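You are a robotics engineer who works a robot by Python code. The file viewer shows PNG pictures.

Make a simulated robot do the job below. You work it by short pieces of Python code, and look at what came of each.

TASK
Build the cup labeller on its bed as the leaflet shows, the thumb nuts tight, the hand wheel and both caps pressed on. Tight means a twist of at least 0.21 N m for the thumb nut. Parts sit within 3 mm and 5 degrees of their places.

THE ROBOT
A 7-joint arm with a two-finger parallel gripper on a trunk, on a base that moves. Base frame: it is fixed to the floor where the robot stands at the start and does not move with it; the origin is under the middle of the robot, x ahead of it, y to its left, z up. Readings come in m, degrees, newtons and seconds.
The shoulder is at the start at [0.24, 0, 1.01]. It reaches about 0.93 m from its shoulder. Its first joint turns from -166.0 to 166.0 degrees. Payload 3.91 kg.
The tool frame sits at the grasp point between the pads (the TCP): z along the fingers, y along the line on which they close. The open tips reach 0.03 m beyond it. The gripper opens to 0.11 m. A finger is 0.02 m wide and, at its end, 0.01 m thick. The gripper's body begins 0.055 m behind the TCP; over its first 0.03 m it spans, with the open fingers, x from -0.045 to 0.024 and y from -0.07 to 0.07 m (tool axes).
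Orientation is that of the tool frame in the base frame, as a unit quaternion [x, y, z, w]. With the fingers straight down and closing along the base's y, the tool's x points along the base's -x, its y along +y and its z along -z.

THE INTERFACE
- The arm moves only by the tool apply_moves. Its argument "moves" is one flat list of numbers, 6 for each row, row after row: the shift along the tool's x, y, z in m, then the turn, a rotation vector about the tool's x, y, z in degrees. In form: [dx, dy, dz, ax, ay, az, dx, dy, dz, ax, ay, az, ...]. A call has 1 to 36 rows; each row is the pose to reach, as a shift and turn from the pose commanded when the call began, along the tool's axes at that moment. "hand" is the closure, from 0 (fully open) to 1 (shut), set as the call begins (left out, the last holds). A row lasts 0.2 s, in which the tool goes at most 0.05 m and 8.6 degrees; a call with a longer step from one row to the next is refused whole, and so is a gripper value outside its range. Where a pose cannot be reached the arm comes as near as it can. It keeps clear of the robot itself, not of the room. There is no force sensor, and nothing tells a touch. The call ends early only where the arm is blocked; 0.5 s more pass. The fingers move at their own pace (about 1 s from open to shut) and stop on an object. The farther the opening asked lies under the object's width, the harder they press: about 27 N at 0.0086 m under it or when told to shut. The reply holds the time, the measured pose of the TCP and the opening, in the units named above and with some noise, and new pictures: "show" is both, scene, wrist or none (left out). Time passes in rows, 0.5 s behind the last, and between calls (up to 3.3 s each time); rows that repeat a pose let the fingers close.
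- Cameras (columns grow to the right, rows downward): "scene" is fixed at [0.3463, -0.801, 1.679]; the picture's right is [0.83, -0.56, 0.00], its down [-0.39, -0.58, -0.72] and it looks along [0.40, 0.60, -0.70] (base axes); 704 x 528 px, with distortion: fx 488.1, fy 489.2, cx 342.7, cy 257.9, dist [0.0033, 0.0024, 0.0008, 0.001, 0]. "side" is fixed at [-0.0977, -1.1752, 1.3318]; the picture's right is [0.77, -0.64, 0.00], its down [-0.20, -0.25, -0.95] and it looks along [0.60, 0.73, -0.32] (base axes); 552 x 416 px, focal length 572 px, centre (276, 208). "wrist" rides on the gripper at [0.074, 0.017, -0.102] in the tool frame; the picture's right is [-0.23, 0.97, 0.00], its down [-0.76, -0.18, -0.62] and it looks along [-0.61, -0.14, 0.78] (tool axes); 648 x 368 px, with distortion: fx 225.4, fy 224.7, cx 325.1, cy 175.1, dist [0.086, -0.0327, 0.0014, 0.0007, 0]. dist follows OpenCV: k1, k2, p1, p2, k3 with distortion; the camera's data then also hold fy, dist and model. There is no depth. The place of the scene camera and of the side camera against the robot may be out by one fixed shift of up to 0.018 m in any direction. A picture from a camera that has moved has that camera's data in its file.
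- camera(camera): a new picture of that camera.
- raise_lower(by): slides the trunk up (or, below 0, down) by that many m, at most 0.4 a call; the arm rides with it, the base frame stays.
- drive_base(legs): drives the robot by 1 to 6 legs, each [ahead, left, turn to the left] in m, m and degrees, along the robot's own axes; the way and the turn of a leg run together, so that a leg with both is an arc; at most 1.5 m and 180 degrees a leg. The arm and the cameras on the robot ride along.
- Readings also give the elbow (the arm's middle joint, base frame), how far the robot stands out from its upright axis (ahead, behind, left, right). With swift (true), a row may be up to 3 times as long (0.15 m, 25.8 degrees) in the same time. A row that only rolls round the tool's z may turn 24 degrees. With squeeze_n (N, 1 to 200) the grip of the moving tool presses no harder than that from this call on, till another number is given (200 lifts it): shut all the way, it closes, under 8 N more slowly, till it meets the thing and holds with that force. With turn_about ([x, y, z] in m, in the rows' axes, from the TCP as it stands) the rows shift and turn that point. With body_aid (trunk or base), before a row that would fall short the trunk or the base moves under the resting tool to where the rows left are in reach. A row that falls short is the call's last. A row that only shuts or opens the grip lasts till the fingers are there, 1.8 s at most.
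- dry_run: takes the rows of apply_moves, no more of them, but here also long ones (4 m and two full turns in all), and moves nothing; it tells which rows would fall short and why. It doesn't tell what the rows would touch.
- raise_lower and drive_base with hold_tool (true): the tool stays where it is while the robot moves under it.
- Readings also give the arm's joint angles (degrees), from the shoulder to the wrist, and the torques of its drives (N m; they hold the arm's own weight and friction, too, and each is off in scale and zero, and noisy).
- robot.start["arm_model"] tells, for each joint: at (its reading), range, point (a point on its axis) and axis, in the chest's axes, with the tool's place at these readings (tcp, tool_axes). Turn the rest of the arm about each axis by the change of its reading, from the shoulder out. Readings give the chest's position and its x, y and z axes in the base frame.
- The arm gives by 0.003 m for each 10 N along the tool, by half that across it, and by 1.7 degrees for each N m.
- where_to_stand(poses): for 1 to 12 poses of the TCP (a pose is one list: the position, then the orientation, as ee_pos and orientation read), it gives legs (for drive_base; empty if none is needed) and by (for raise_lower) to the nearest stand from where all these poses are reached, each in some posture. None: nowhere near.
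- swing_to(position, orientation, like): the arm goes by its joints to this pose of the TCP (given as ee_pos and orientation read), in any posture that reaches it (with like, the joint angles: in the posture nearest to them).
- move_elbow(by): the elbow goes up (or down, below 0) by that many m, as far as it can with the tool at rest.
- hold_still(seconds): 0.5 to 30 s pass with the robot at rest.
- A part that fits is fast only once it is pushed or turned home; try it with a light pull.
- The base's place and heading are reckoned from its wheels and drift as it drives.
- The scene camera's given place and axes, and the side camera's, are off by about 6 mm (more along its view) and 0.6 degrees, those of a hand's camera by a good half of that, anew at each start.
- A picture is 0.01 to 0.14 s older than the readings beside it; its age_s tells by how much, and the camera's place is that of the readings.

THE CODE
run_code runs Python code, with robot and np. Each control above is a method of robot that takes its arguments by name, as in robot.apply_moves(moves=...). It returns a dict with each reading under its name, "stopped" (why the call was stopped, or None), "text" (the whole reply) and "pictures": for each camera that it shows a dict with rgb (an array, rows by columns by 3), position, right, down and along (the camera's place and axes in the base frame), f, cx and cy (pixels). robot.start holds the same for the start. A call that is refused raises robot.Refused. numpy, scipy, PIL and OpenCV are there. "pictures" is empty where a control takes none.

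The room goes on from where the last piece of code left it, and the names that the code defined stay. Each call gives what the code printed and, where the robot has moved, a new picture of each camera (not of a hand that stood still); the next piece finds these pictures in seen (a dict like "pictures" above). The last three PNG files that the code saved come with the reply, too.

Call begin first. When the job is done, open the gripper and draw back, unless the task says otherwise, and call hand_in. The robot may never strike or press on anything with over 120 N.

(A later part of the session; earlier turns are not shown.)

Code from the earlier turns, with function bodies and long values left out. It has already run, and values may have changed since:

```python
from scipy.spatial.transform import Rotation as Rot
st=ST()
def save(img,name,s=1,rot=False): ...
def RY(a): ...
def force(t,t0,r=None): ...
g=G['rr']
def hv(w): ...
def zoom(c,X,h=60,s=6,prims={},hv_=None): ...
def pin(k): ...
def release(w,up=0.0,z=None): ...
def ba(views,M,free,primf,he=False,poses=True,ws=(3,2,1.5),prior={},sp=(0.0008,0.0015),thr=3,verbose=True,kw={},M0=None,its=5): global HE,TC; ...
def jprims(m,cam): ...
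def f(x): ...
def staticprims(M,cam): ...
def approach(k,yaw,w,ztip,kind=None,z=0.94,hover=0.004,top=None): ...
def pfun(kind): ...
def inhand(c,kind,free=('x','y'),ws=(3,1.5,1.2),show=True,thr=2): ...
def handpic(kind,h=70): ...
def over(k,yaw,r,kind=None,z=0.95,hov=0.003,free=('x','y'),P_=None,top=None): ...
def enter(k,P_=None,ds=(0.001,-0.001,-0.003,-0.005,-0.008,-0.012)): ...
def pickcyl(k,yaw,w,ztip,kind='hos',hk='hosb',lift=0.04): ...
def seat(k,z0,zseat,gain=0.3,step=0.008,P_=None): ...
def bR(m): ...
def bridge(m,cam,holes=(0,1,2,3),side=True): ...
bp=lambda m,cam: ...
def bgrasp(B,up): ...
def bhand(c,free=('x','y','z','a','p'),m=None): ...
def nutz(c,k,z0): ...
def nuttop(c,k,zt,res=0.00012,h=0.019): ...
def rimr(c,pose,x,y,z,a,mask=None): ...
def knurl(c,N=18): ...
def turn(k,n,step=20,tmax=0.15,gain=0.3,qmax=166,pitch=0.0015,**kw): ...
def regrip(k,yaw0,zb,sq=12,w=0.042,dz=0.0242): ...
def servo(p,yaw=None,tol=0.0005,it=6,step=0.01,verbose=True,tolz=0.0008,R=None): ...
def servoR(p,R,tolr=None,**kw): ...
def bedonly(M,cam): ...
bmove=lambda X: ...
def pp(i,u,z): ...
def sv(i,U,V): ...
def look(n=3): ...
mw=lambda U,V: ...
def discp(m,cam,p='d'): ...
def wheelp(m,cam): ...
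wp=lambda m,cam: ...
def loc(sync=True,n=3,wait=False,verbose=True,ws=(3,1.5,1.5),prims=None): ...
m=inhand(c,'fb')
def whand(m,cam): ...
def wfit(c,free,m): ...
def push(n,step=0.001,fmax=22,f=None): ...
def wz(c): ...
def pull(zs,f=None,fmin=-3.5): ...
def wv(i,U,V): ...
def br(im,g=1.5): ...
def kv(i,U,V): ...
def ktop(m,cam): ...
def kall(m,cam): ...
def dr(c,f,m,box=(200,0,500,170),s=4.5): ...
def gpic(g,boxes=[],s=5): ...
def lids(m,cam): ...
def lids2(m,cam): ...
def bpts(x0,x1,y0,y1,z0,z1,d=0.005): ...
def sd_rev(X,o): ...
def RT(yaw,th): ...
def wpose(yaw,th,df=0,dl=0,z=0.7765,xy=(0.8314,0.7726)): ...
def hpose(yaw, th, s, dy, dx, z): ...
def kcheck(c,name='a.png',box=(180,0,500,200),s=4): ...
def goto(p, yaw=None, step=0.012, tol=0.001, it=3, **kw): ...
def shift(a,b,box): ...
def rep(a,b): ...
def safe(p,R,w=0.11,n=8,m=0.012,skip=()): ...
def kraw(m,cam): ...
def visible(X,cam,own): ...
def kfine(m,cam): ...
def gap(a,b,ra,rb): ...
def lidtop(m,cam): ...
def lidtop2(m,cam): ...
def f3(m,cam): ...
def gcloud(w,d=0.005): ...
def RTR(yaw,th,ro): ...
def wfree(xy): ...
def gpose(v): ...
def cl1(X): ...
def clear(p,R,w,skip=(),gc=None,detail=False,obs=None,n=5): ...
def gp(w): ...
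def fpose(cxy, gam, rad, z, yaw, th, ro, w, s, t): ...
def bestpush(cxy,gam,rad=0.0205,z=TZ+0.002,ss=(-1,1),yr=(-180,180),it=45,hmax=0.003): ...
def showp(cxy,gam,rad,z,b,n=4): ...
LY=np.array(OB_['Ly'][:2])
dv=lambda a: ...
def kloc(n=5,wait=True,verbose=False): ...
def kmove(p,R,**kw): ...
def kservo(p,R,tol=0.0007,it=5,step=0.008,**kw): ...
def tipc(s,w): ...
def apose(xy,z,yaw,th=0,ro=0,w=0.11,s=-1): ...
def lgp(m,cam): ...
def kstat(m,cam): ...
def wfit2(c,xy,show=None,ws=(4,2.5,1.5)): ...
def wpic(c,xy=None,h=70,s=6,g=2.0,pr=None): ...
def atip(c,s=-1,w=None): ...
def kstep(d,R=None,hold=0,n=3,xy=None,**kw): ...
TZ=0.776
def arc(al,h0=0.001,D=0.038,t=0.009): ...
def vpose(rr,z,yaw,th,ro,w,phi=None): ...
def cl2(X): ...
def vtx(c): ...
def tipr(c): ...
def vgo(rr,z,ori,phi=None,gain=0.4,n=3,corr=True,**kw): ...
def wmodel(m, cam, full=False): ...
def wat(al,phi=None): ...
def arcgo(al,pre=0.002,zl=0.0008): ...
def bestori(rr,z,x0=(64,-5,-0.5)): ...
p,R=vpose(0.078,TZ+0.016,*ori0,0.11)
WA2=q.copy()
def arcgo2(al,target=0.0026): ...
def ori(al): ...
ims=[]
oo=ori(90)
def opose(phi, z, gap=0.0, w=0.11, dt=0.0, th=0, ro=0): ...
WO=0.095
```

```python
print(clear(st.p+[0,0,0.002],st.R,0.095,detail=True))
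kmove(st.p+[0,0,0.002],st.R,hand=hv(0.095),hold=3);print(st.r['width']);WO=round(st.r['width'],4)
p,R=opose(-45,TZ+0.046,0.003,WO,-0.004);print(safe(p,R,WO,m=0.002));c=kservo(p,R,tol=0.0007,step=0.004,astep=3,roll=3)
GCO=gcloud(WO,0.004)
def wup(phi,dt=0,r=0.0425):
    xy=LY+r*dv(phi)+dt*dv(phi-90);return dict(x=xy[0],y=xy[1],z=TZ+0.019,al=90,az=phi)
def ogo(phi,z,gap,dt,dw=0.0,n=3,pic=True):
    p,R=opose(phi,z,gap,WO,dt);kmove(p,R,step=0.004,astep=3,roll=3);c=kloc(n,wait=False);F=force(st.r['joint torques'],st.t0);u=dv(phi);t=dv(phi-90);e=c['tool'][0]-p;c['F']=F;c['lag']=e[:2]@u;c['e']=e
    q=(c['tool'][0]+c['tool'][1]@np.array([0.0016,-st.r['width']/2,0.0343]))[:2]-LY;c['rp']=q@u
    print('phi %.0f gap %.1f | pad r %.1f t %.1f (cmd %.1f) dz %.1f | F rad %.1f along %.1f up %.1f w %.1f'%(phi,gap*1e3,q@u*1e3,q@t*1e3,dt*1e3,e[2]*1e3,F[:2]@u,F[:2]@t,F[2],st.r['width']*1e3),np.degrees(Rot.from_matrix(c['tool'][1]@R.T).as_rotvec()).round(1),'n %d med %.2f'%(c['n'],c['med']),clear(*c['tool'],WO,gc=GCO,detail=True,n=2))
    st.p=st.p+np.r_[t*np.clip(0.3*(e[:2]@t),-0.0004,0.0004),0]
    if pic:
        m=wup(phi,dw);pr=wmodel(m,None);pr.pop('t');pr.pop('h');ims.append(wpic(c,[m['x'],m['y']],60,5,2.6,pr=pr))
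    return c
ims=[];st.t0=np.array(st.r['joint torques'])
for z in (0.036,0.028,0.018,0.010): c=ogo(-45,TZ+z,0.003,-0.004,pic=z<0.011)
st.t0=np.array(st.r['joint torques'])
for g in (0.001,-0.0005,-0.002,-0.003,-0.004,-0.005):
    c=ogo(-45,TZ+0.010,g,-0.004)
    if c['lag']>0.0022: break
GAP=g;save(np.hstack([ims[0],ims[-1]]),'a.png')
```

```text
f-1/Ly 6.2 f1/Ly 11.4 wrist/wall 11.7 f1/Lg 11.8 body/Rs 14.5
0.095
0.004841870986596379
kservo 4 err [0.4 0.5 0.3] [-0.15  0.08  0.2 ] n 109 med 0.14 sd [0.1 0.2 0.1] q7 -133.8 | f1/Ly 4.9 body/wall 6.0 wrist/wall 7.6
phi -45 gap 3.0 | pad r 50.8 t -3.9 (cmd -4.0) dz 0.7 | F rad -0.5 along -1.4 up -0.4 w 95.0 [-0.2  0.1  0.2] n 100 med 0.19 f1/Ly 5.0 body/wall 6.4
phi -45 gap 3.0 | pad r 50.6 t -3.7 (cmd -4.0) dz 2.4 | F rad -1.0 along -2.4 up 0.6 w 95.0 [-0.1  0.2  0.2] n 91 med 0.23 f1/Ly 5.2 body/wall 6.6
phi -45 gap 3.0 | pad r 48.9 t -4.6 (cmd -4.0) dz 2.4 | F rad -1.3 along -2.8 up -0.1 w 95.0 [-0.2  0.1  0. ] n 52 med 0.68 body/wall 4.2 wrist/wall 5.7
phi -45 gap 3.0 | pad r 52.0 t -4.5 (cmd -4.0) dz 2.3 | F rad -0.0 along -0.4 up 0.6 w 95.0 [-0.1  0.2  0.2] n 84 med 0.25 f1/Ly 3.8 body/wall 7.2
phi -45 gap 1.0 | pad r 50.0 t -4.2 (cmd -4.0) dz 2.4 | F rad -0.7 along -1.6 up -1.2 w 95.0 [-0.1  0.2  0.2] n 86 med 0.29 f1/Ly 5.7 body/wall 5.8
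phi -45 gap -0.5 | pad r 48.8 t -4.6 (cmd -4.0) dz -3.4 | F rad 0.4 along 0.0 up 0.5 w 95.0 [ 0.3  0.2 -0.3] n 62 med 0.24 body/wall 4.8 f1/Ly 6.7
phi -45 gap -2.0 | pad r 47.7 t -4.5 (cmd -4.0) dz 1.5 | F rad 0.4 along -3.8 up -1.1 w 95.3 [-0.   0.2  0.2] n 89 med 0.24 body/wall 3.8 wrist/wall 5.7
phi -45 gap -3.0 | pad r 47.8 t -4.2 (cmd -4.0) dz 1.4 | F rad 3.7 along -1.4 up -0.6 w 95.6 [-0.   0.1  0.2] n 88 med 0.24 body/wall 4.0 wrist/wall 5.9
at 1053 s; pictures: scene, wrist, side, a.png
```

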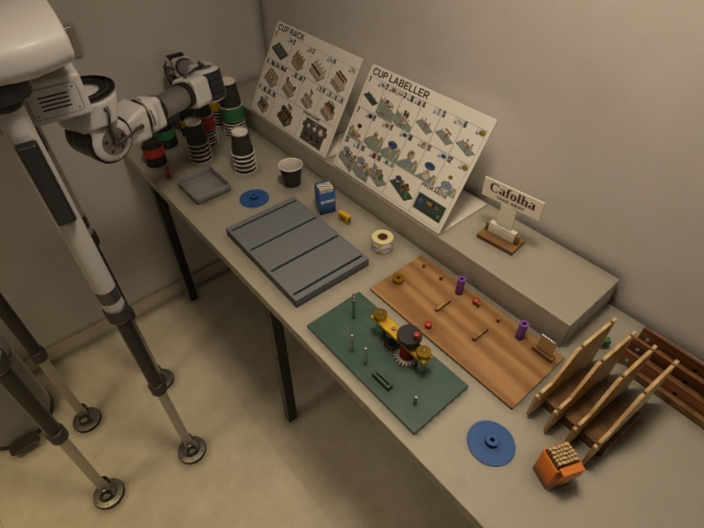

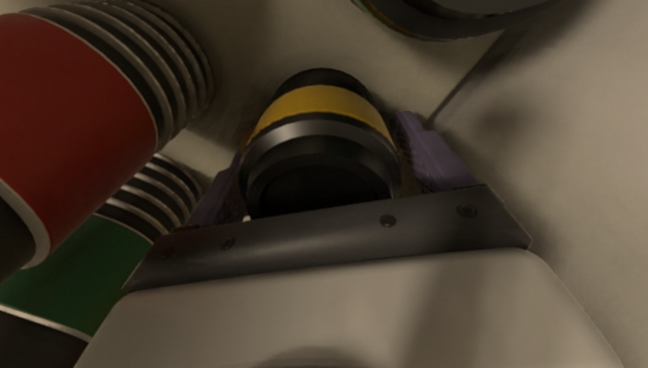

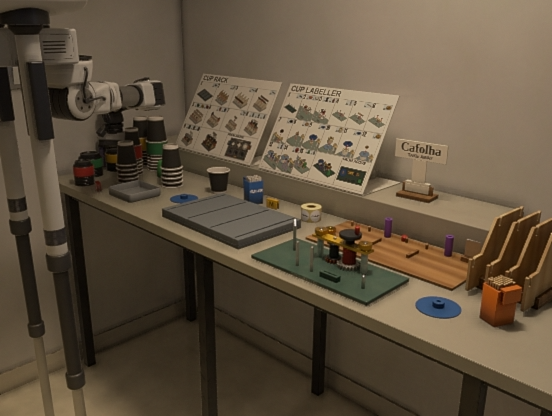

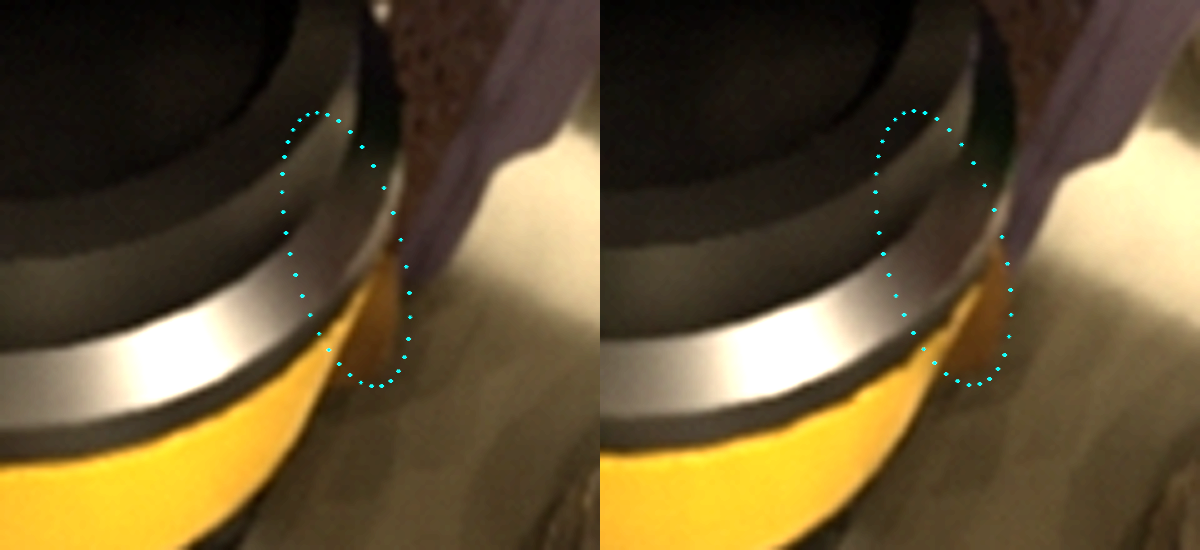

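```python
ims=[];cP=c
def orbit(phis,dts=None):
    global GAP
    for i,ph in enumerate(phis):
        dt=-0.004 if dts is None else dts[i]
        c=ogo(ph,TZ+0.0105,GAP,dt,dw=dt+0.004);dw=st.r['width']-WO
        GAP=float(np.clip(GAP+np.clip(1.0*(dw-0.0007),-0.0006,0.0006),-0.006,-0.001))
        if abs(c['F'][:3]).max()>12: print('force');break
    return c
c=orbit([-47.5,-50,-52.5,-55,-57.5,-60])
save(np.vstack([np.hstack(ims[-6:-3]),np.hstack(ims[-3:])]),'a.png')
```

```text
phi -48 gap -3.0 | pad r 47.5 t -4.2 (cmd -4.0) dz 1.6 | F rad 3.9 along -1.6 up -0.6 w 95.9 [0.1 0.3 0.2] n 90 med 0.18 body/wall 3.4 wrist/wall 6.1
phi -50 gap -2.8 | pad r 47.3 t -5.5 (cmd -4.0) dz -3.6 | F rad 3.0 along -1.2 up -0.7 w 95.4 [-0.1  0.   0.3] n 63 med 0.40 body/wall 2.1 f1/wall 4.9
phi -52 gap -3.1 | pad r 47.4 t -4.6 (cmd -4.0) dz 1.2 | F rad 2.8 along -1.6 up -0.8 w 95.4 [-0.2 -0.   0.4] n 87 med 0.24 body/wall 2.2 f1/wall 4.3
phi -55 gap -3.4 | pad r 47.8 t -4.6 (cmd -4.0) dz 1.6 | F rad 4.2 along -1.1 up 0.0 w 95.9 [-0.1  0.2  0.3] n 88 med 0.29 body/wall 2.5 f1/wall 3.8
phi -58 gap -3.2 | pad r 47.9 t -4.8 (cmd -4.0) dz 0.9 | F rad 3.5 along -3.3 up -0.7 w 96.0 [-0.3 -0.   0.4] n 76 med 0.35 body/wall 2.0 f1/wall 2.8
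phi -60 gap -2.9 | pad r 48.1 t -4.2 (cmd -4.0) dz 0.8 | F rad 2.1 along -3.3 up -1.4 w 95.9 [-0.3 -0.1  0.4] n 69 med 0.25 body/wall 2.6 f1/wall 2.6
at 1057 s; pictures: scene, wrist, side, a.png
```

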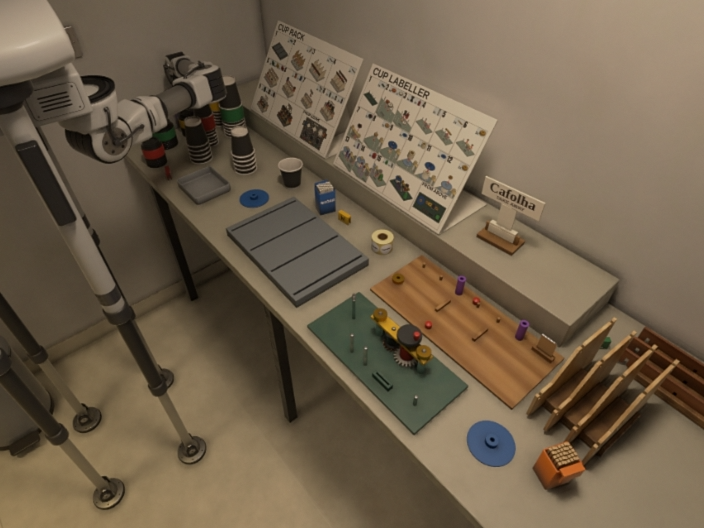

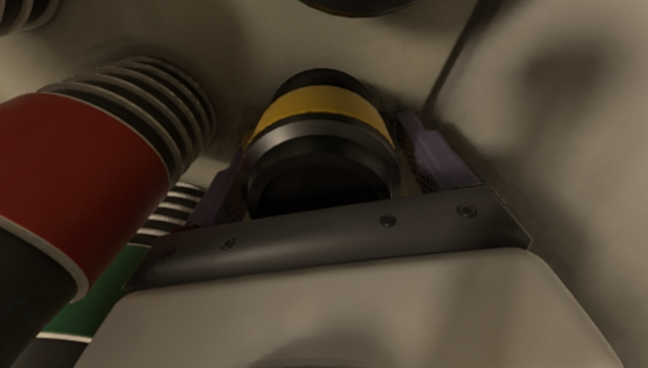

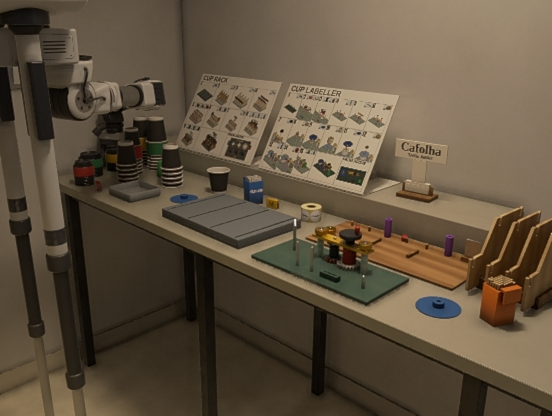

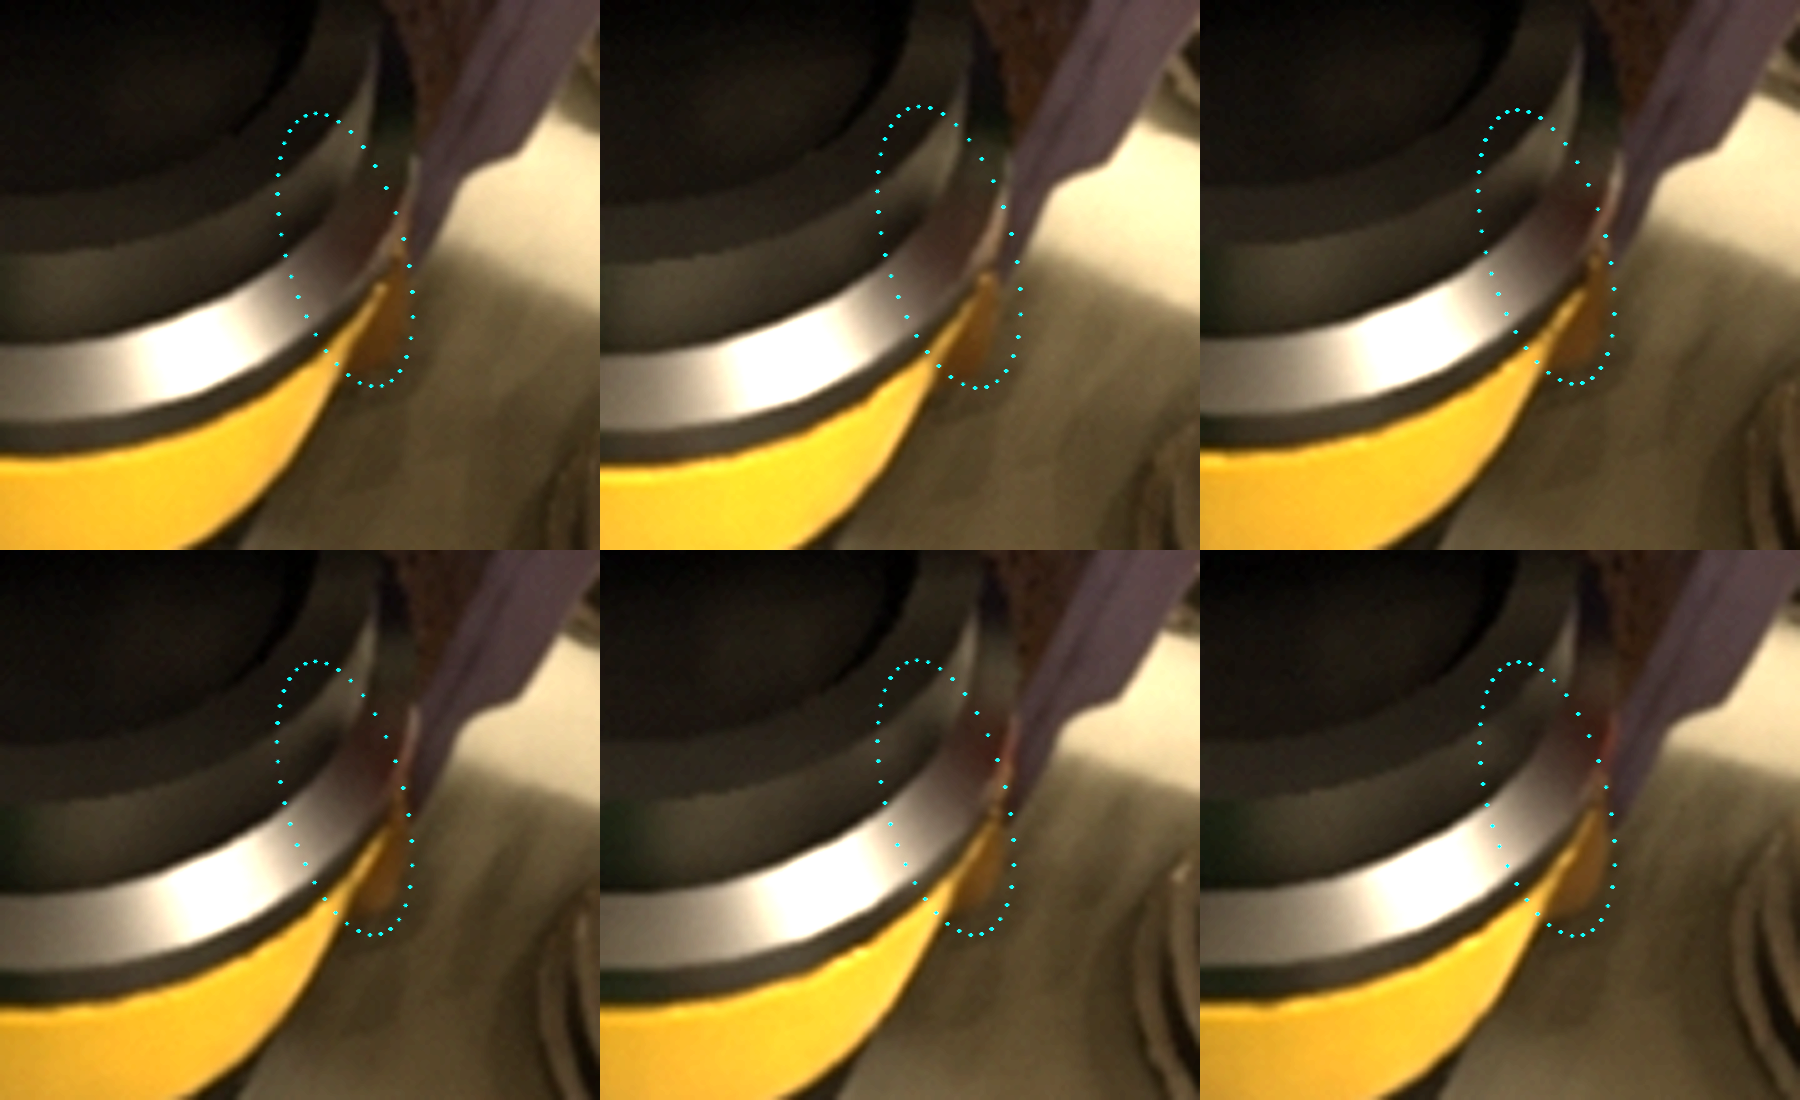

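```python
ims=[]
c=orbit([-63,-66,-69,-72,-75,-78],[-0.004,-0.0035,-0.003,-0.003,-0.003,-0.003])
ims2=[br(zoom(c,[*(LY+0.045*dv(-85)),0.79],45,10,{},45),2.6)]
save(np.vstack([np.hstack(ims[-6:-3]),np.hstack(ims[-3:])]),'a.png')
```

```text
phi -63 gap -2.7 | pad r 48.1 t -3.6 (cmd -4.0) dz 1.4 | F rad 3.4 along -2.1 up -1.2 w 95.9 [-0.1 -0.1  0. ] n 83 med 0.30 f1/wall 2.4 body/wall 3.5
phi -66 gap -2.5 | pad r 47.9 t -3.5 (cmd -3.5) dz 1.3 | F rad 1.8 along -2.9 up -1.1 w 95.5 [-0.1 -0.   0.1] n 80 med 0.36 f1/wall 2.1 body/wall 4.0
phi -69 gap -2.7 | pad r 47.8 t -2.5 (cmd -3.0) dz 1.2 | F rad 1.4 along -1.6 up -0.6 w 95.3 [0.  0.4 0.4] n 80 med 0.42 f1/wall 2.4 body/wall 5.3
phi -72 gap -3.1 | pad r 47.3 t -2.4 (cmd -3.0) dz 1.9 | F rad 0.4 along -3.0 up -2.2 w 95.3 [-0.   0.2  0.2] n 80 med 0.28 f1/wall 1.7 body/wall 5.4
phi -75 gap -3.5 | pad r 47.7 t -3.0 (cmd -3.0) dz 1.7 | F rad 3.7 along -1.6 up -0.9 w 96.0 [-0.   0.   0.3] n 78 med 0.46 f1/wall 1.7 body/wall 6.2
phi -78 gap -3.2 | pad r 47.9 t -4.5 (cmd -3.0) dz 0.7 | F rad 4.7 along -2.1 up -0.4 w 96.0 [-0.1  0.2  0.7] n 69 med 0.21 f1/wall 1.9 body/wall 7.1
at 1060 s; pictures: scene, wrist, side, a.png
```

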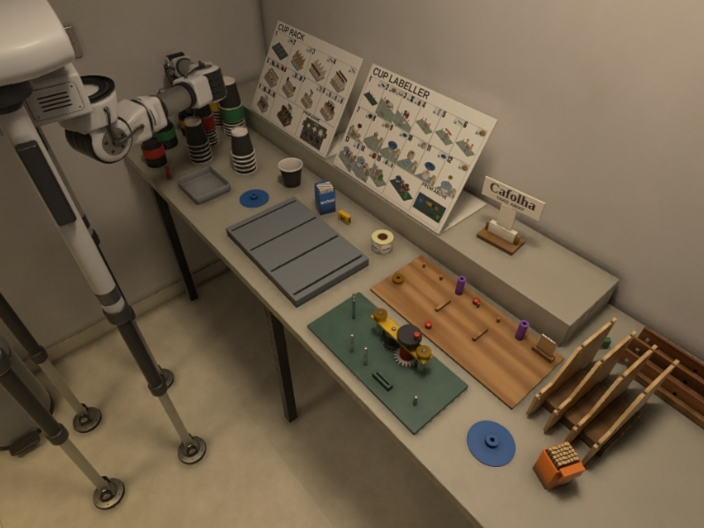

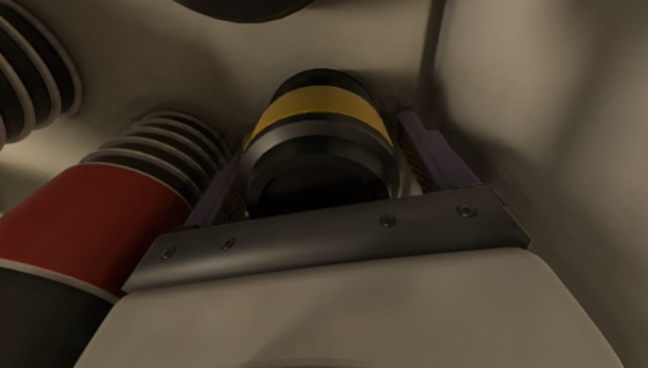

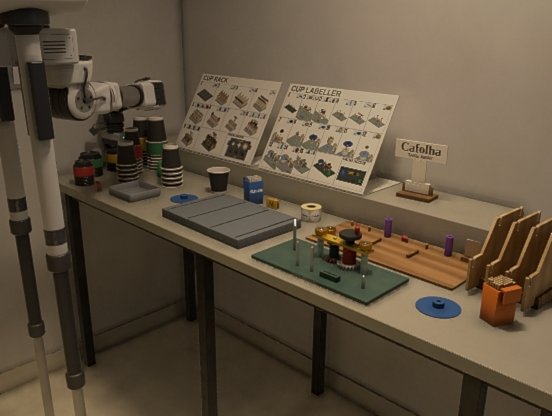

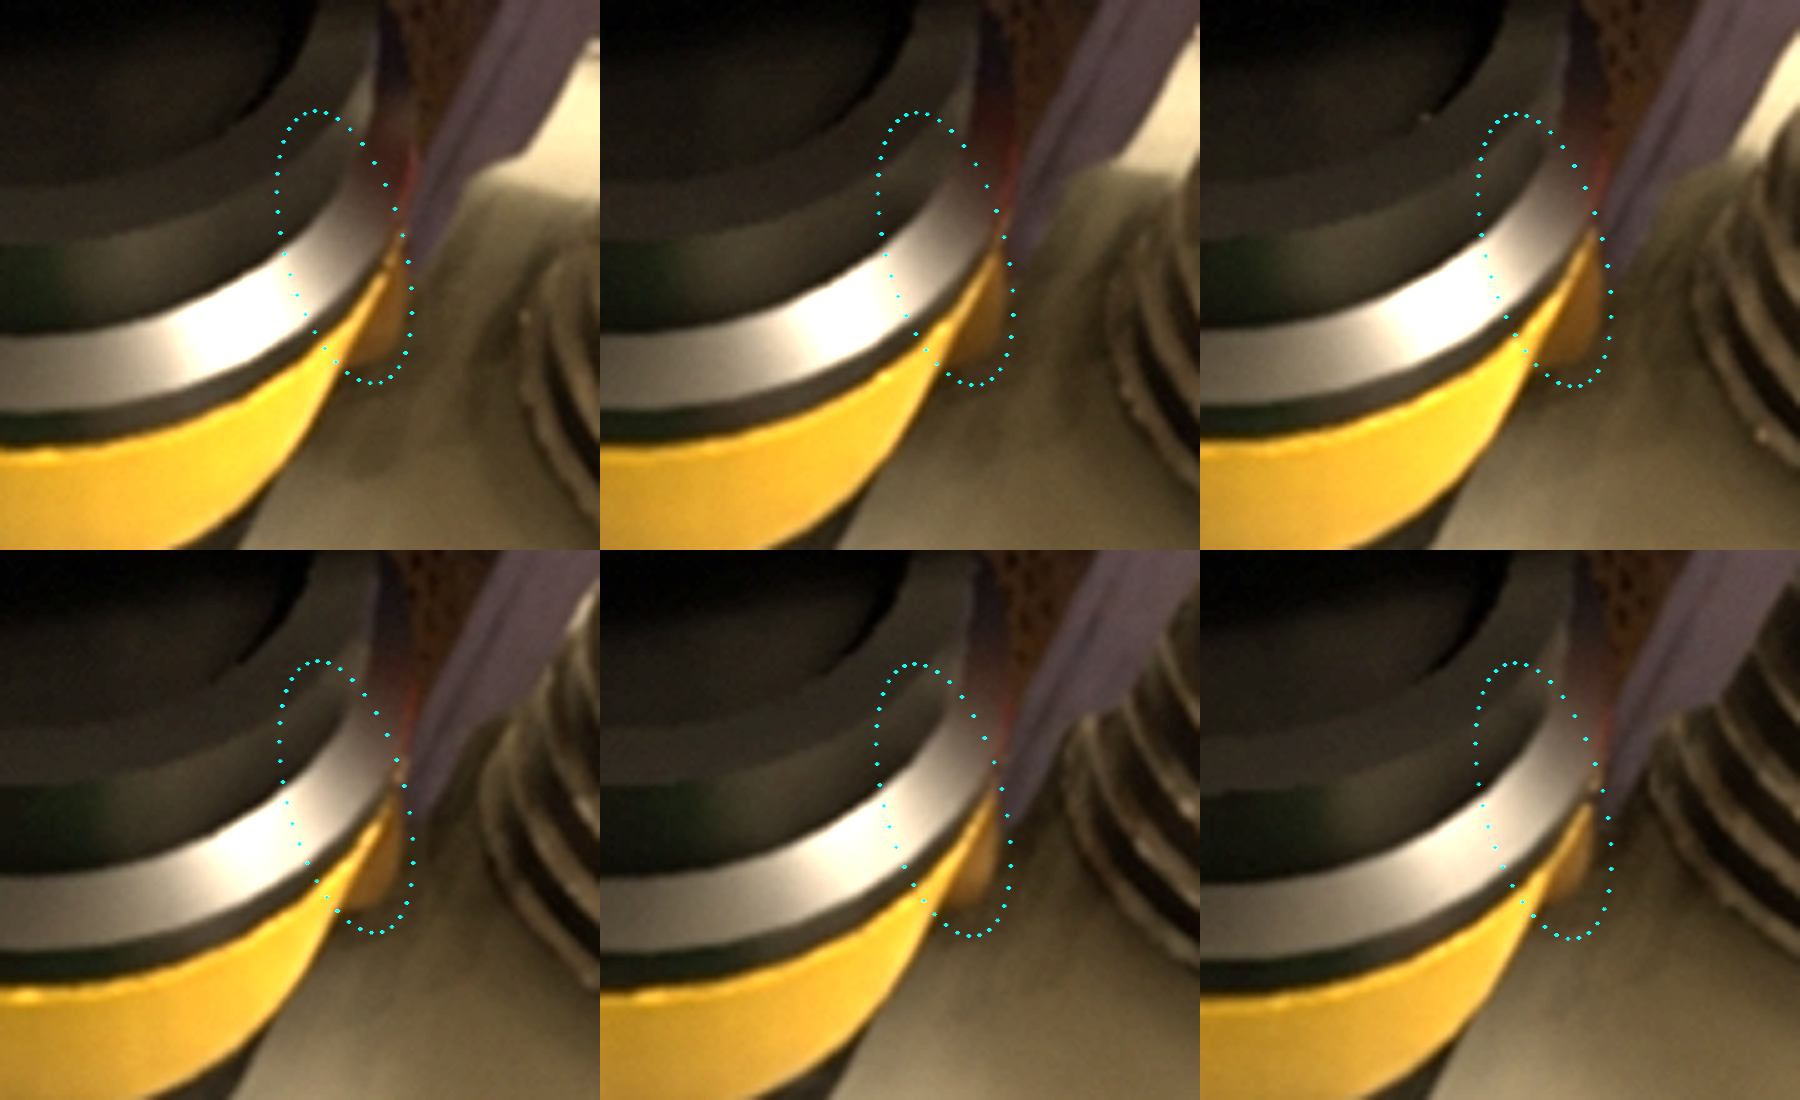

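```python
ims=[]
c=orbit([-78,-78,-78,-81,-84,-87,-90,-93,-96],[-0.0005,0.002,0.004,0.004,0.0045,0.005,0.005,0.0055,0.006])
save(np.vstack([np.hstack(ims[i:i+3]) for i in range(0,len(ims)-2,3)]),'a.png')
```

```text
phi -78 gap -2.9 | pad r 47.9 t 0.7 (cmd -0.5) dz 1.9 | F rad 2.5 along -2.1 up -0.8 w 95.5 [ 0.1 -0.1  0. ] n 75 med 0.24 f1/wall 2.9 f1/Ly 8.1
phi -78 gap -3.1 | pad r 47.8 t 2.9 (cmd 2.0) dz 1.7 | F rad 2.0 along -2.7 up -1.1 w 95.6 [ 0.2 -0.1 -0. ] n 75 med 0.34 f1/wall 3.0 f1/Ly 8.2
phi -78 gap -3.2 | pad r 47.9 t 3.9 (cmd 4.0) dz 0.4 | F rad 2.9 along -3.2 up -1.2 w 95.8 [ 0.2 -0.1 -0.3] n 62 med 0.26 f1/wall 3.1 f1/Ly 8.1
phi -81 gap -3.1 | pad r 48.1 t 4.1 (cmd 4.0) dz 2.0 | F rad 2.7 along -2.4 up -1.7 w 95.9 [0.  0.2 0.1] n 72 med 0.28 f1/wall 3.2 f1/Ly 8.2
phi -84 gap -2.9 | pad r 48.2 t 3.8 (cmd 4.5) dz 1.2 | F rad 5.1 along -2.3 up -1.0 w 96.0 [-0.3 -0.   0.4] n 64 med 0.33 f1/wall 2.9 wrist/wall 7.9
phi -87 gap -2.6 | pad r 48.0 t 4.2 (cmd 5.0) dz 0.4 | F rad 3.4 along -1.4 up -1.5 w 96.0 [-0.3 -0.2  0. ] n 57 med 0.34 f1/wall 2.1 wrist/wall 7.8
phi -90 gap -2.3 | pad r 47.9 t 4.8 (cmd 5.0) dz 2.1 | F rad 4.0 along -1.5 up -0.3 w 96.0 [-0.   0.2  0.1] n 67 med 0.43 f1/wall 2.0 body/wall 7.7
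phi -93 gap -2.0 | pad r 47.8 t 6.2 (cmd 5.5) dz 1.5 | F rad 2.3 along -0.7 up -0.4 w 95.5 [0.2 0.  0.3] n 64 med 0.26 f1/wall 1.6 body/wall 6.9
phi -96 gap -2.2 | pad r 47.5 t 6.1 (cmd 6.0) dz 1.0 | F rad 1.1 along -1.7 up -1.0 w 95.6 [0.  0.  0.2] n 58 med 0.29 f1/wall 1.0 cam/wall 3.9
at 1065 s; pictures: scene, wrist, side, a.png
```

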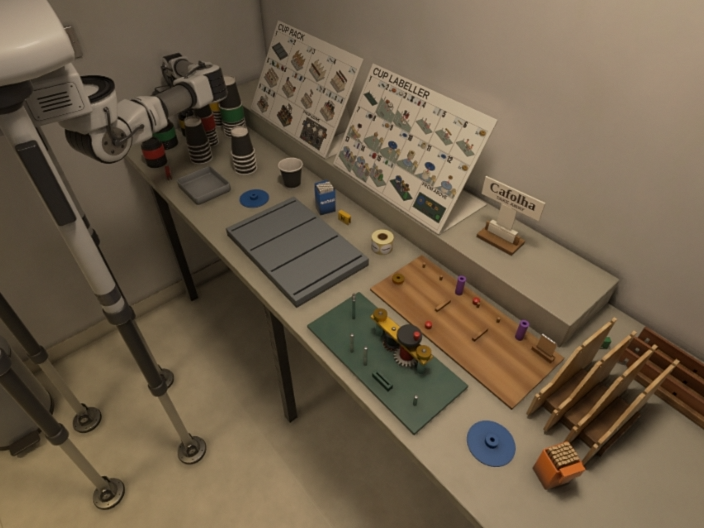

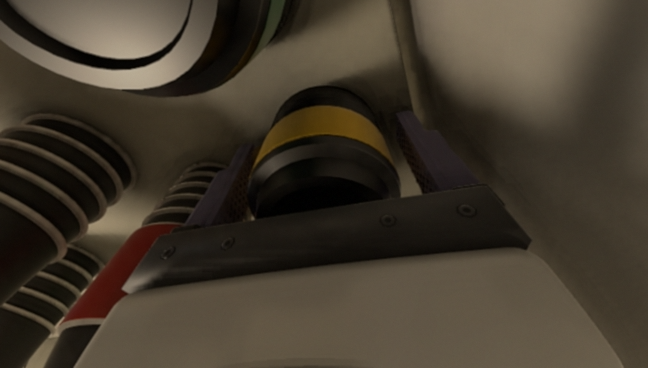

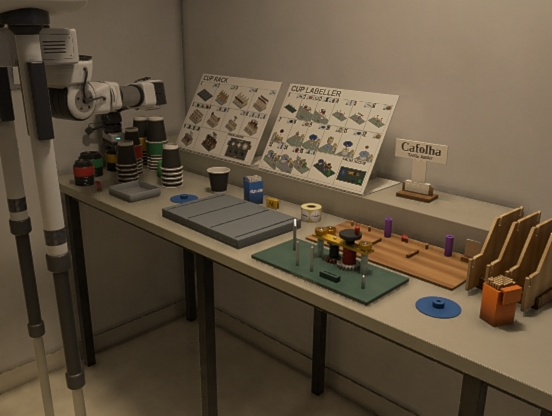

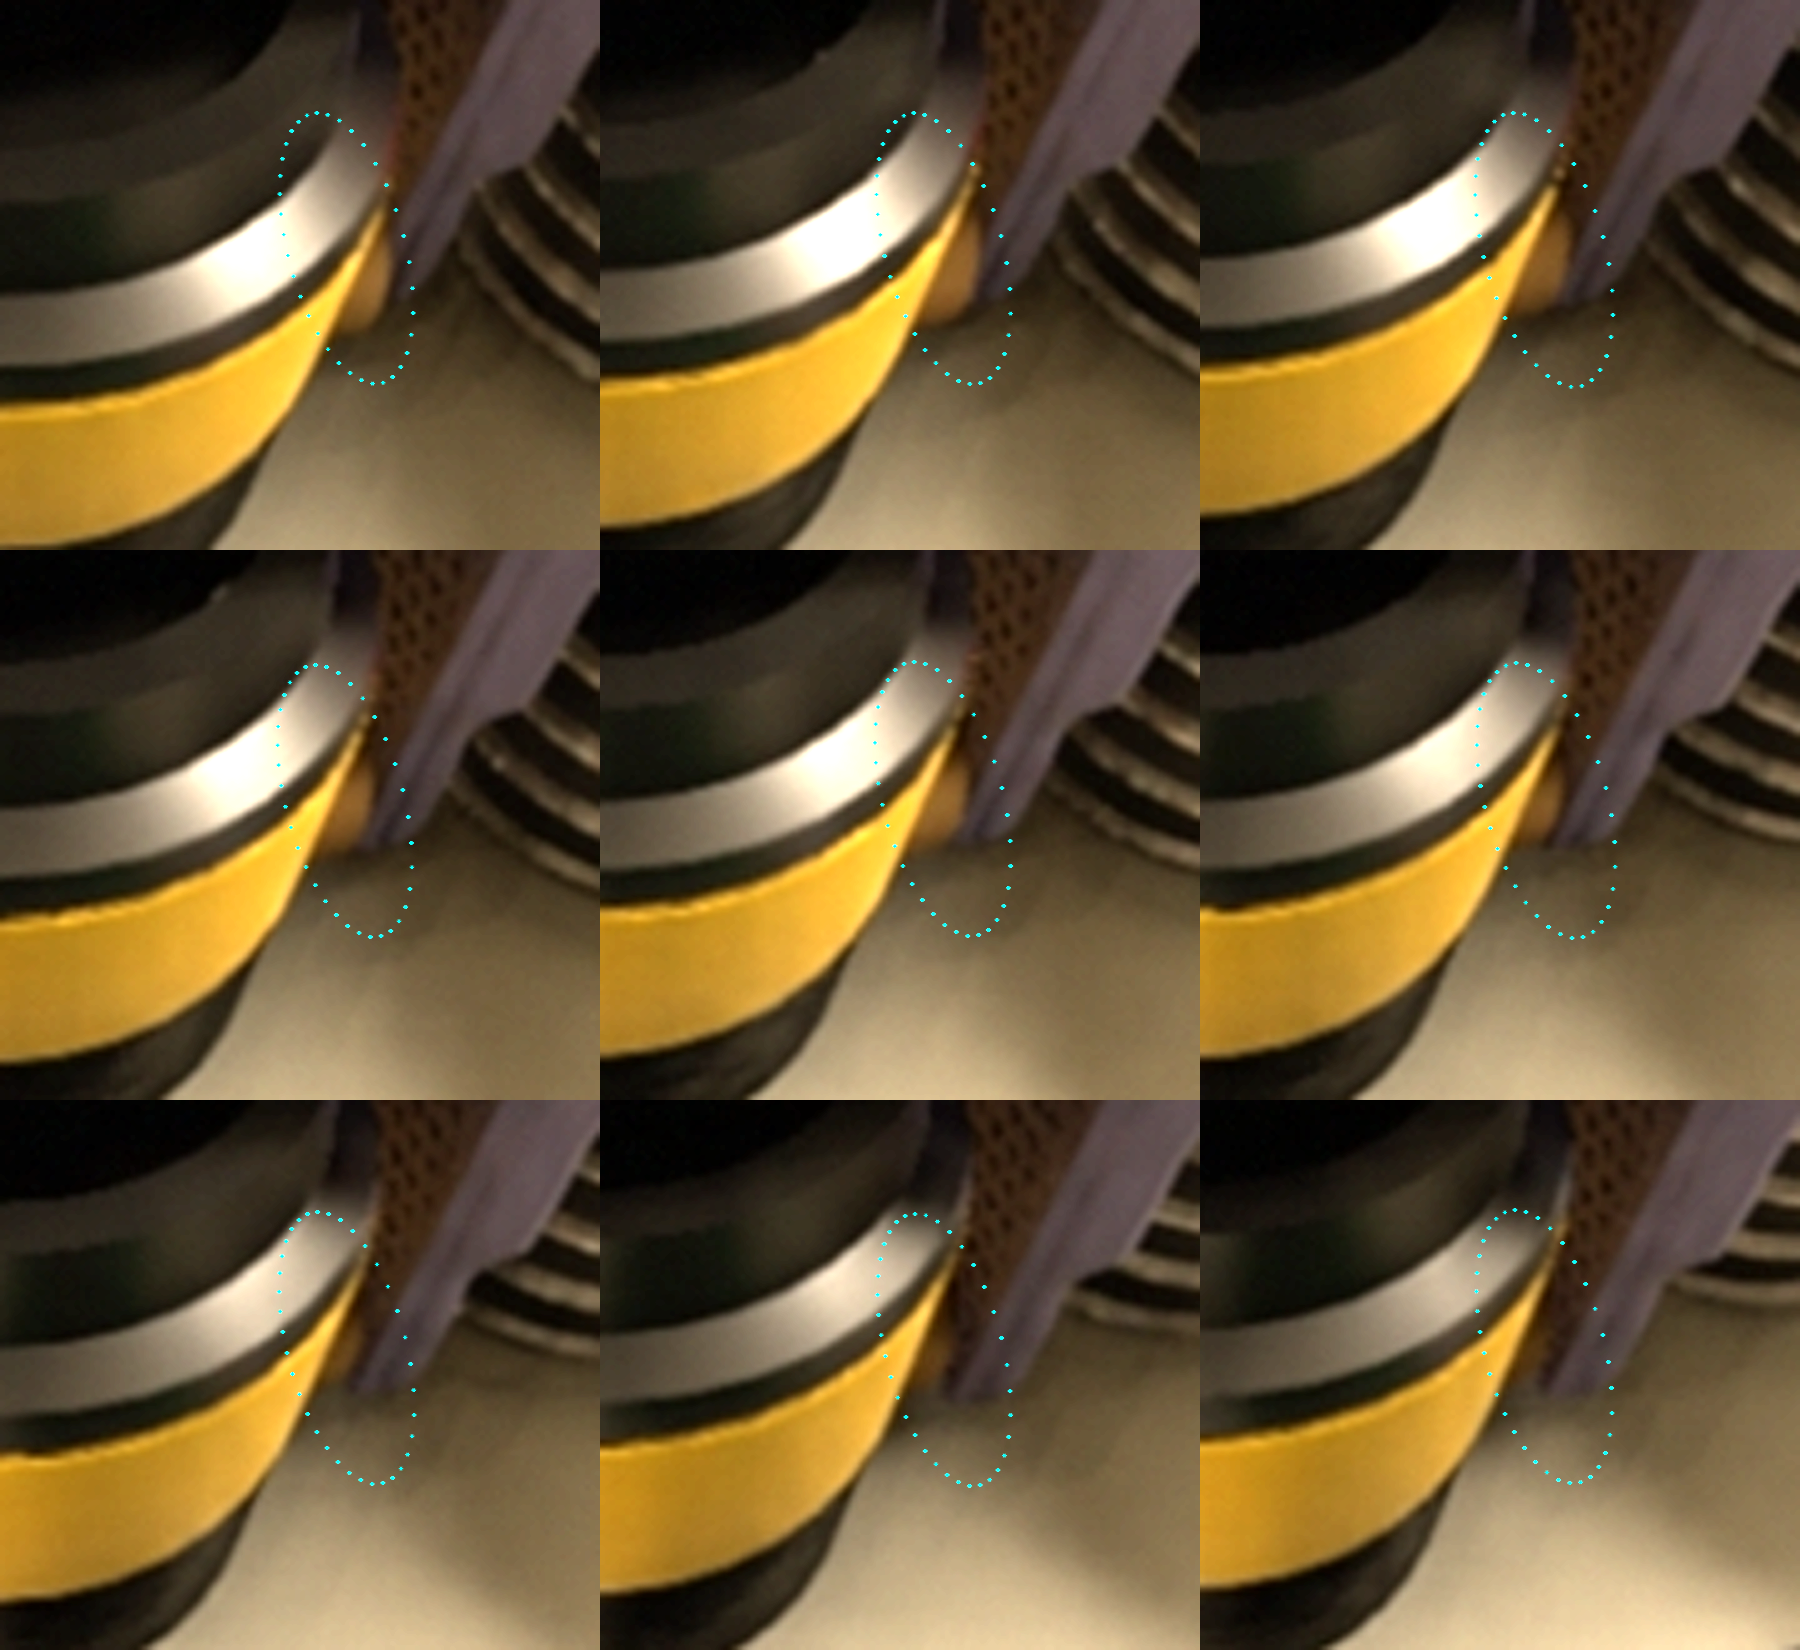

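```python
ims=[]
c=ogo(-96,TZ+0.0105,0.001,0.006,pic=False);c=ogo(-94,TZ+0.012,0.0035,0.005,pic=False);c=ogo(-92,TZ+0.045,0.0035,0.004,pic=False);c=ogo(-90,TZ+0.09,0.0035,0.004,pic=False)
UV=[]
for p,y in (([0.772,0.775,0.945],25),([0.765,0.755,0.995],50)):
    R=RY(y)
    if len(UV)==0: p=[0.765,0.79,0.93]
    print(safe(p,R,WO,m=0.003));kmove(p,R,hold=1,step=0.01);c=kloc(8,verbose=True);UV.append(c)
m=wup(-96,-0.005)
save(np.hstack([wpic(x,[m['x'],m['y']],60,7,2.6,pr={k:v for k,v in wmodel(m,None).items() if k!='h'}) for x in UV]),'a.png')
```

```text
phi -96 gap 1.0 | pad r 47.5 t 7.8 (cmd 6.0) dz 2.1 | F rad -1.7 along 0.2 up -0.8 w 94.9 [ 0.1 -0.   0.1] n 46 med 0.43 f1/wall 1.0 cam/wall 4.0
phi -94 gap 3.5 | pad r 51.7 t 4.3 (cmd 5.0) dz 2.0 | F rad -1.4 along -1.0 up -1.5 w 94.9 [ 0.4  0.  -0.1] n 64 med 0.19 f1/Ly 3.7 f1/wall 6.1
phi -92 gap 3.5 | pad r 51.6 t 4.5 (cmd 4.0) dz 0.1 | F rad -2.3 along -0.8 up -1.8 w 94.9 [ 0.1 -0.  -0.4] n 88 med 0.22 f1/Ly 4.1 f1/wall 6.1
phi -90 gap 3.5 | pad r 52.7 t 3.2 (cmd 4.0) dz -0.5 | F rad 0.7 along 1.2 up -1.0 w 94.9 [ 0.1 -0.1 -0.4] n 130 med 0.17 f-1/Rs 6.0 f1/wall 7.5
Traceback (most recent call last):
  File "code139", line 7, in <module>
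    print(safe(p,R,WO,m=0.003));kmove(p,R,hold=1,step=0.01);c=kloc(8,verbose=True);UV.append(c)
          ~~~~^^^^^^^^^^^^^^^^
  File "code109", line 7, in safe
    v=min(clear(st.p+(np.array(p)-st.p)*s,sl(s).as_matrix(),w,skip,g) for s in np.linspace(0,1,n+1)[1:]);assert v>m,('clearance',v);return v
                                                                                                                ^^^
AssertionError: ('clearance', np.float64(-0.005927968252440369))
at 1072 s; pictures: scene, wrist, side
```

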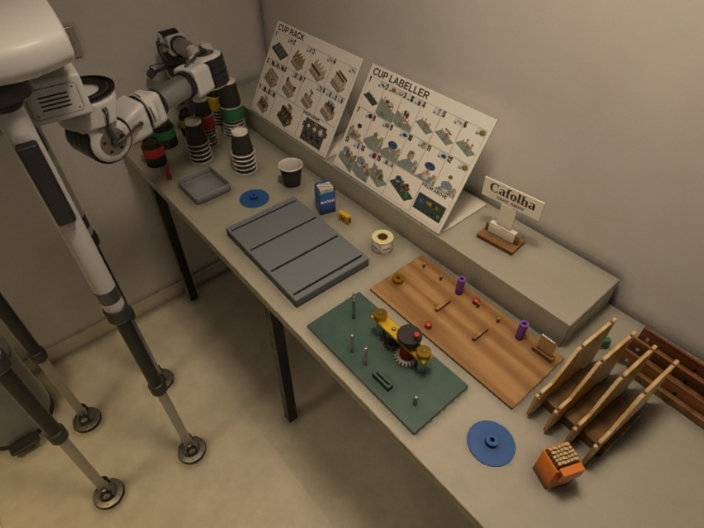

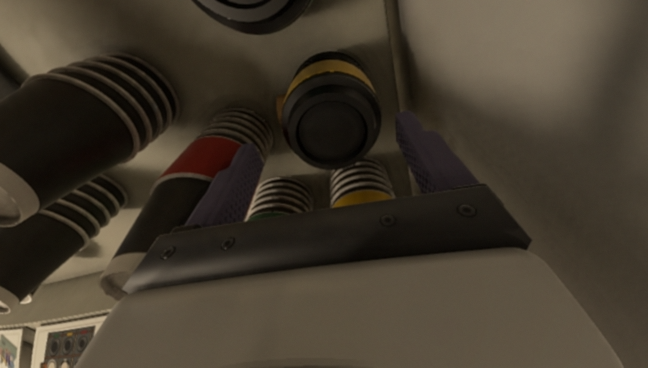

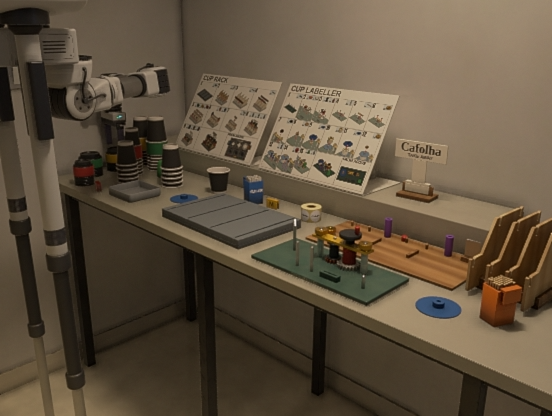

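```python
kmove(st.p+[0,0,0.02],st.R,hand=hv(0.07),hold=2,step=0.01)
UV=[]
for p,y in (([0.745,0.785,0.925],20),([0.735,0.77,0.93],55),([0.775,0.755,0.995],30)):
    R=RY(y)
    if p[2]>0.98: kmove([st.p[0],st.p[1],p[2]],st.R,step=0.015)
    print(safe(p,R,0.07,m=0.004));kmove(p,R,hold=1,step=0.01);c=kloc(8,verbose=True);UV.append(c)
m=wup(-96,-0.005)
save(np.hstack([wpic(x,[m['x'],m['y']],45,7,2.6,pr={k:v for k,v in wmodel(m,None).items() if k!='h'}) for x in UV]),'a.png')
```

```text
0.00941604107250605
kloc [0.745  0.7841 0.9254] n 119 med 0.21 sd [0.25 0.32 0.13] d [ 0.5 -0.   1.3]
Traceback (most recent call last):
  File "code140", line 6, in <module>
    print(safe(p,R,0.07,m=0.004));kmove(p,R,hold=1,step=0.01);c=kloc(8,verbose=True);UV.append(c)
          ~~~~^^^^^^^^^^^^^^^^^^
  File "code109", line 7, in safe
    v=min(clear(st.p+(np.array(p)-st.p)*s,sl(s).as_matrix(),w,skip,g) for s in np.linspace(0,1,n+1)[1:]);assert v>m,('clearance',v);return v
                                                                                                                ^^^
AssertionError: ('clearance', np.float64(0.003576616295499397))
at 1074 s; pictures: scene, wrist, side
```

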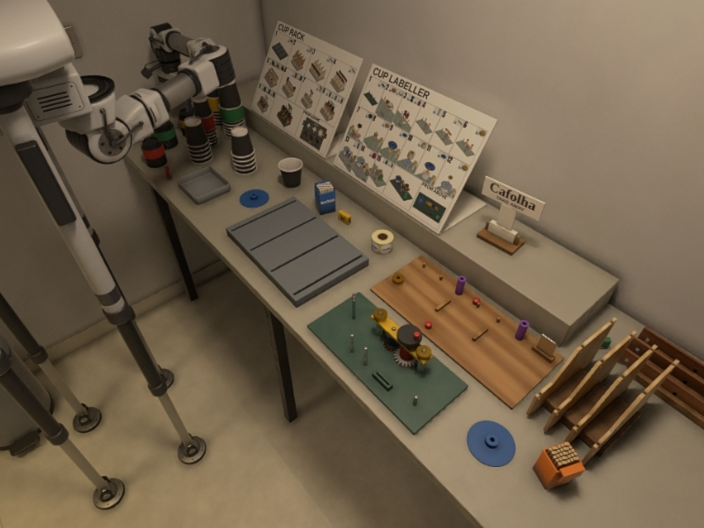

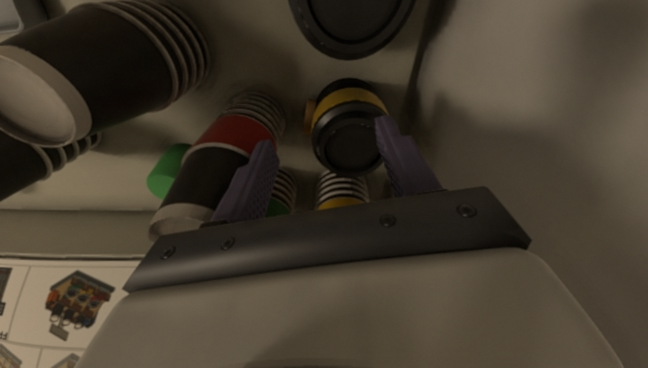

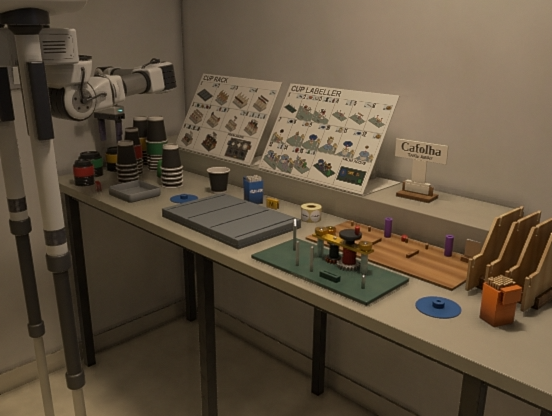

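```python
for p,y in (([0.742,0.785,0.925],60),([0.775,0.755,0.995],30)):
    R=RY(y)
    if p[2]>0.98: kmove([st.p[0],st.p[1],p[2]],st.R,step=0.015)
    print(safe(p,R,0.07,m=0.004));kmove(p,R,hold=1,step=0.01);c=kloc(8,verbose=True);UV.append(c)
m=wup(-96,-0.005)
save(np.hstack([wpic(x,[m['x'],m['y']],45,7,2.6,pr={k:v for k,v in wmodel(m,None).items() if k!='h'}) for x in UV]),'a.png')
```

```text
0.0097358303087818
kloc [0.741  0.7844 0.9249] n 183 med 0.24 sd [0.07 0.15 0.08] d [-0.3 -1.   0.3]
0.014700000000000046
kloc [0.775  0.7537 0.9969] n 178 med 0.18 sd [0.2  0.26 0.2 ] d [-0.5  0.4  0.7]
at 1080 s; pictures: scene, wrist, side, a.png
```

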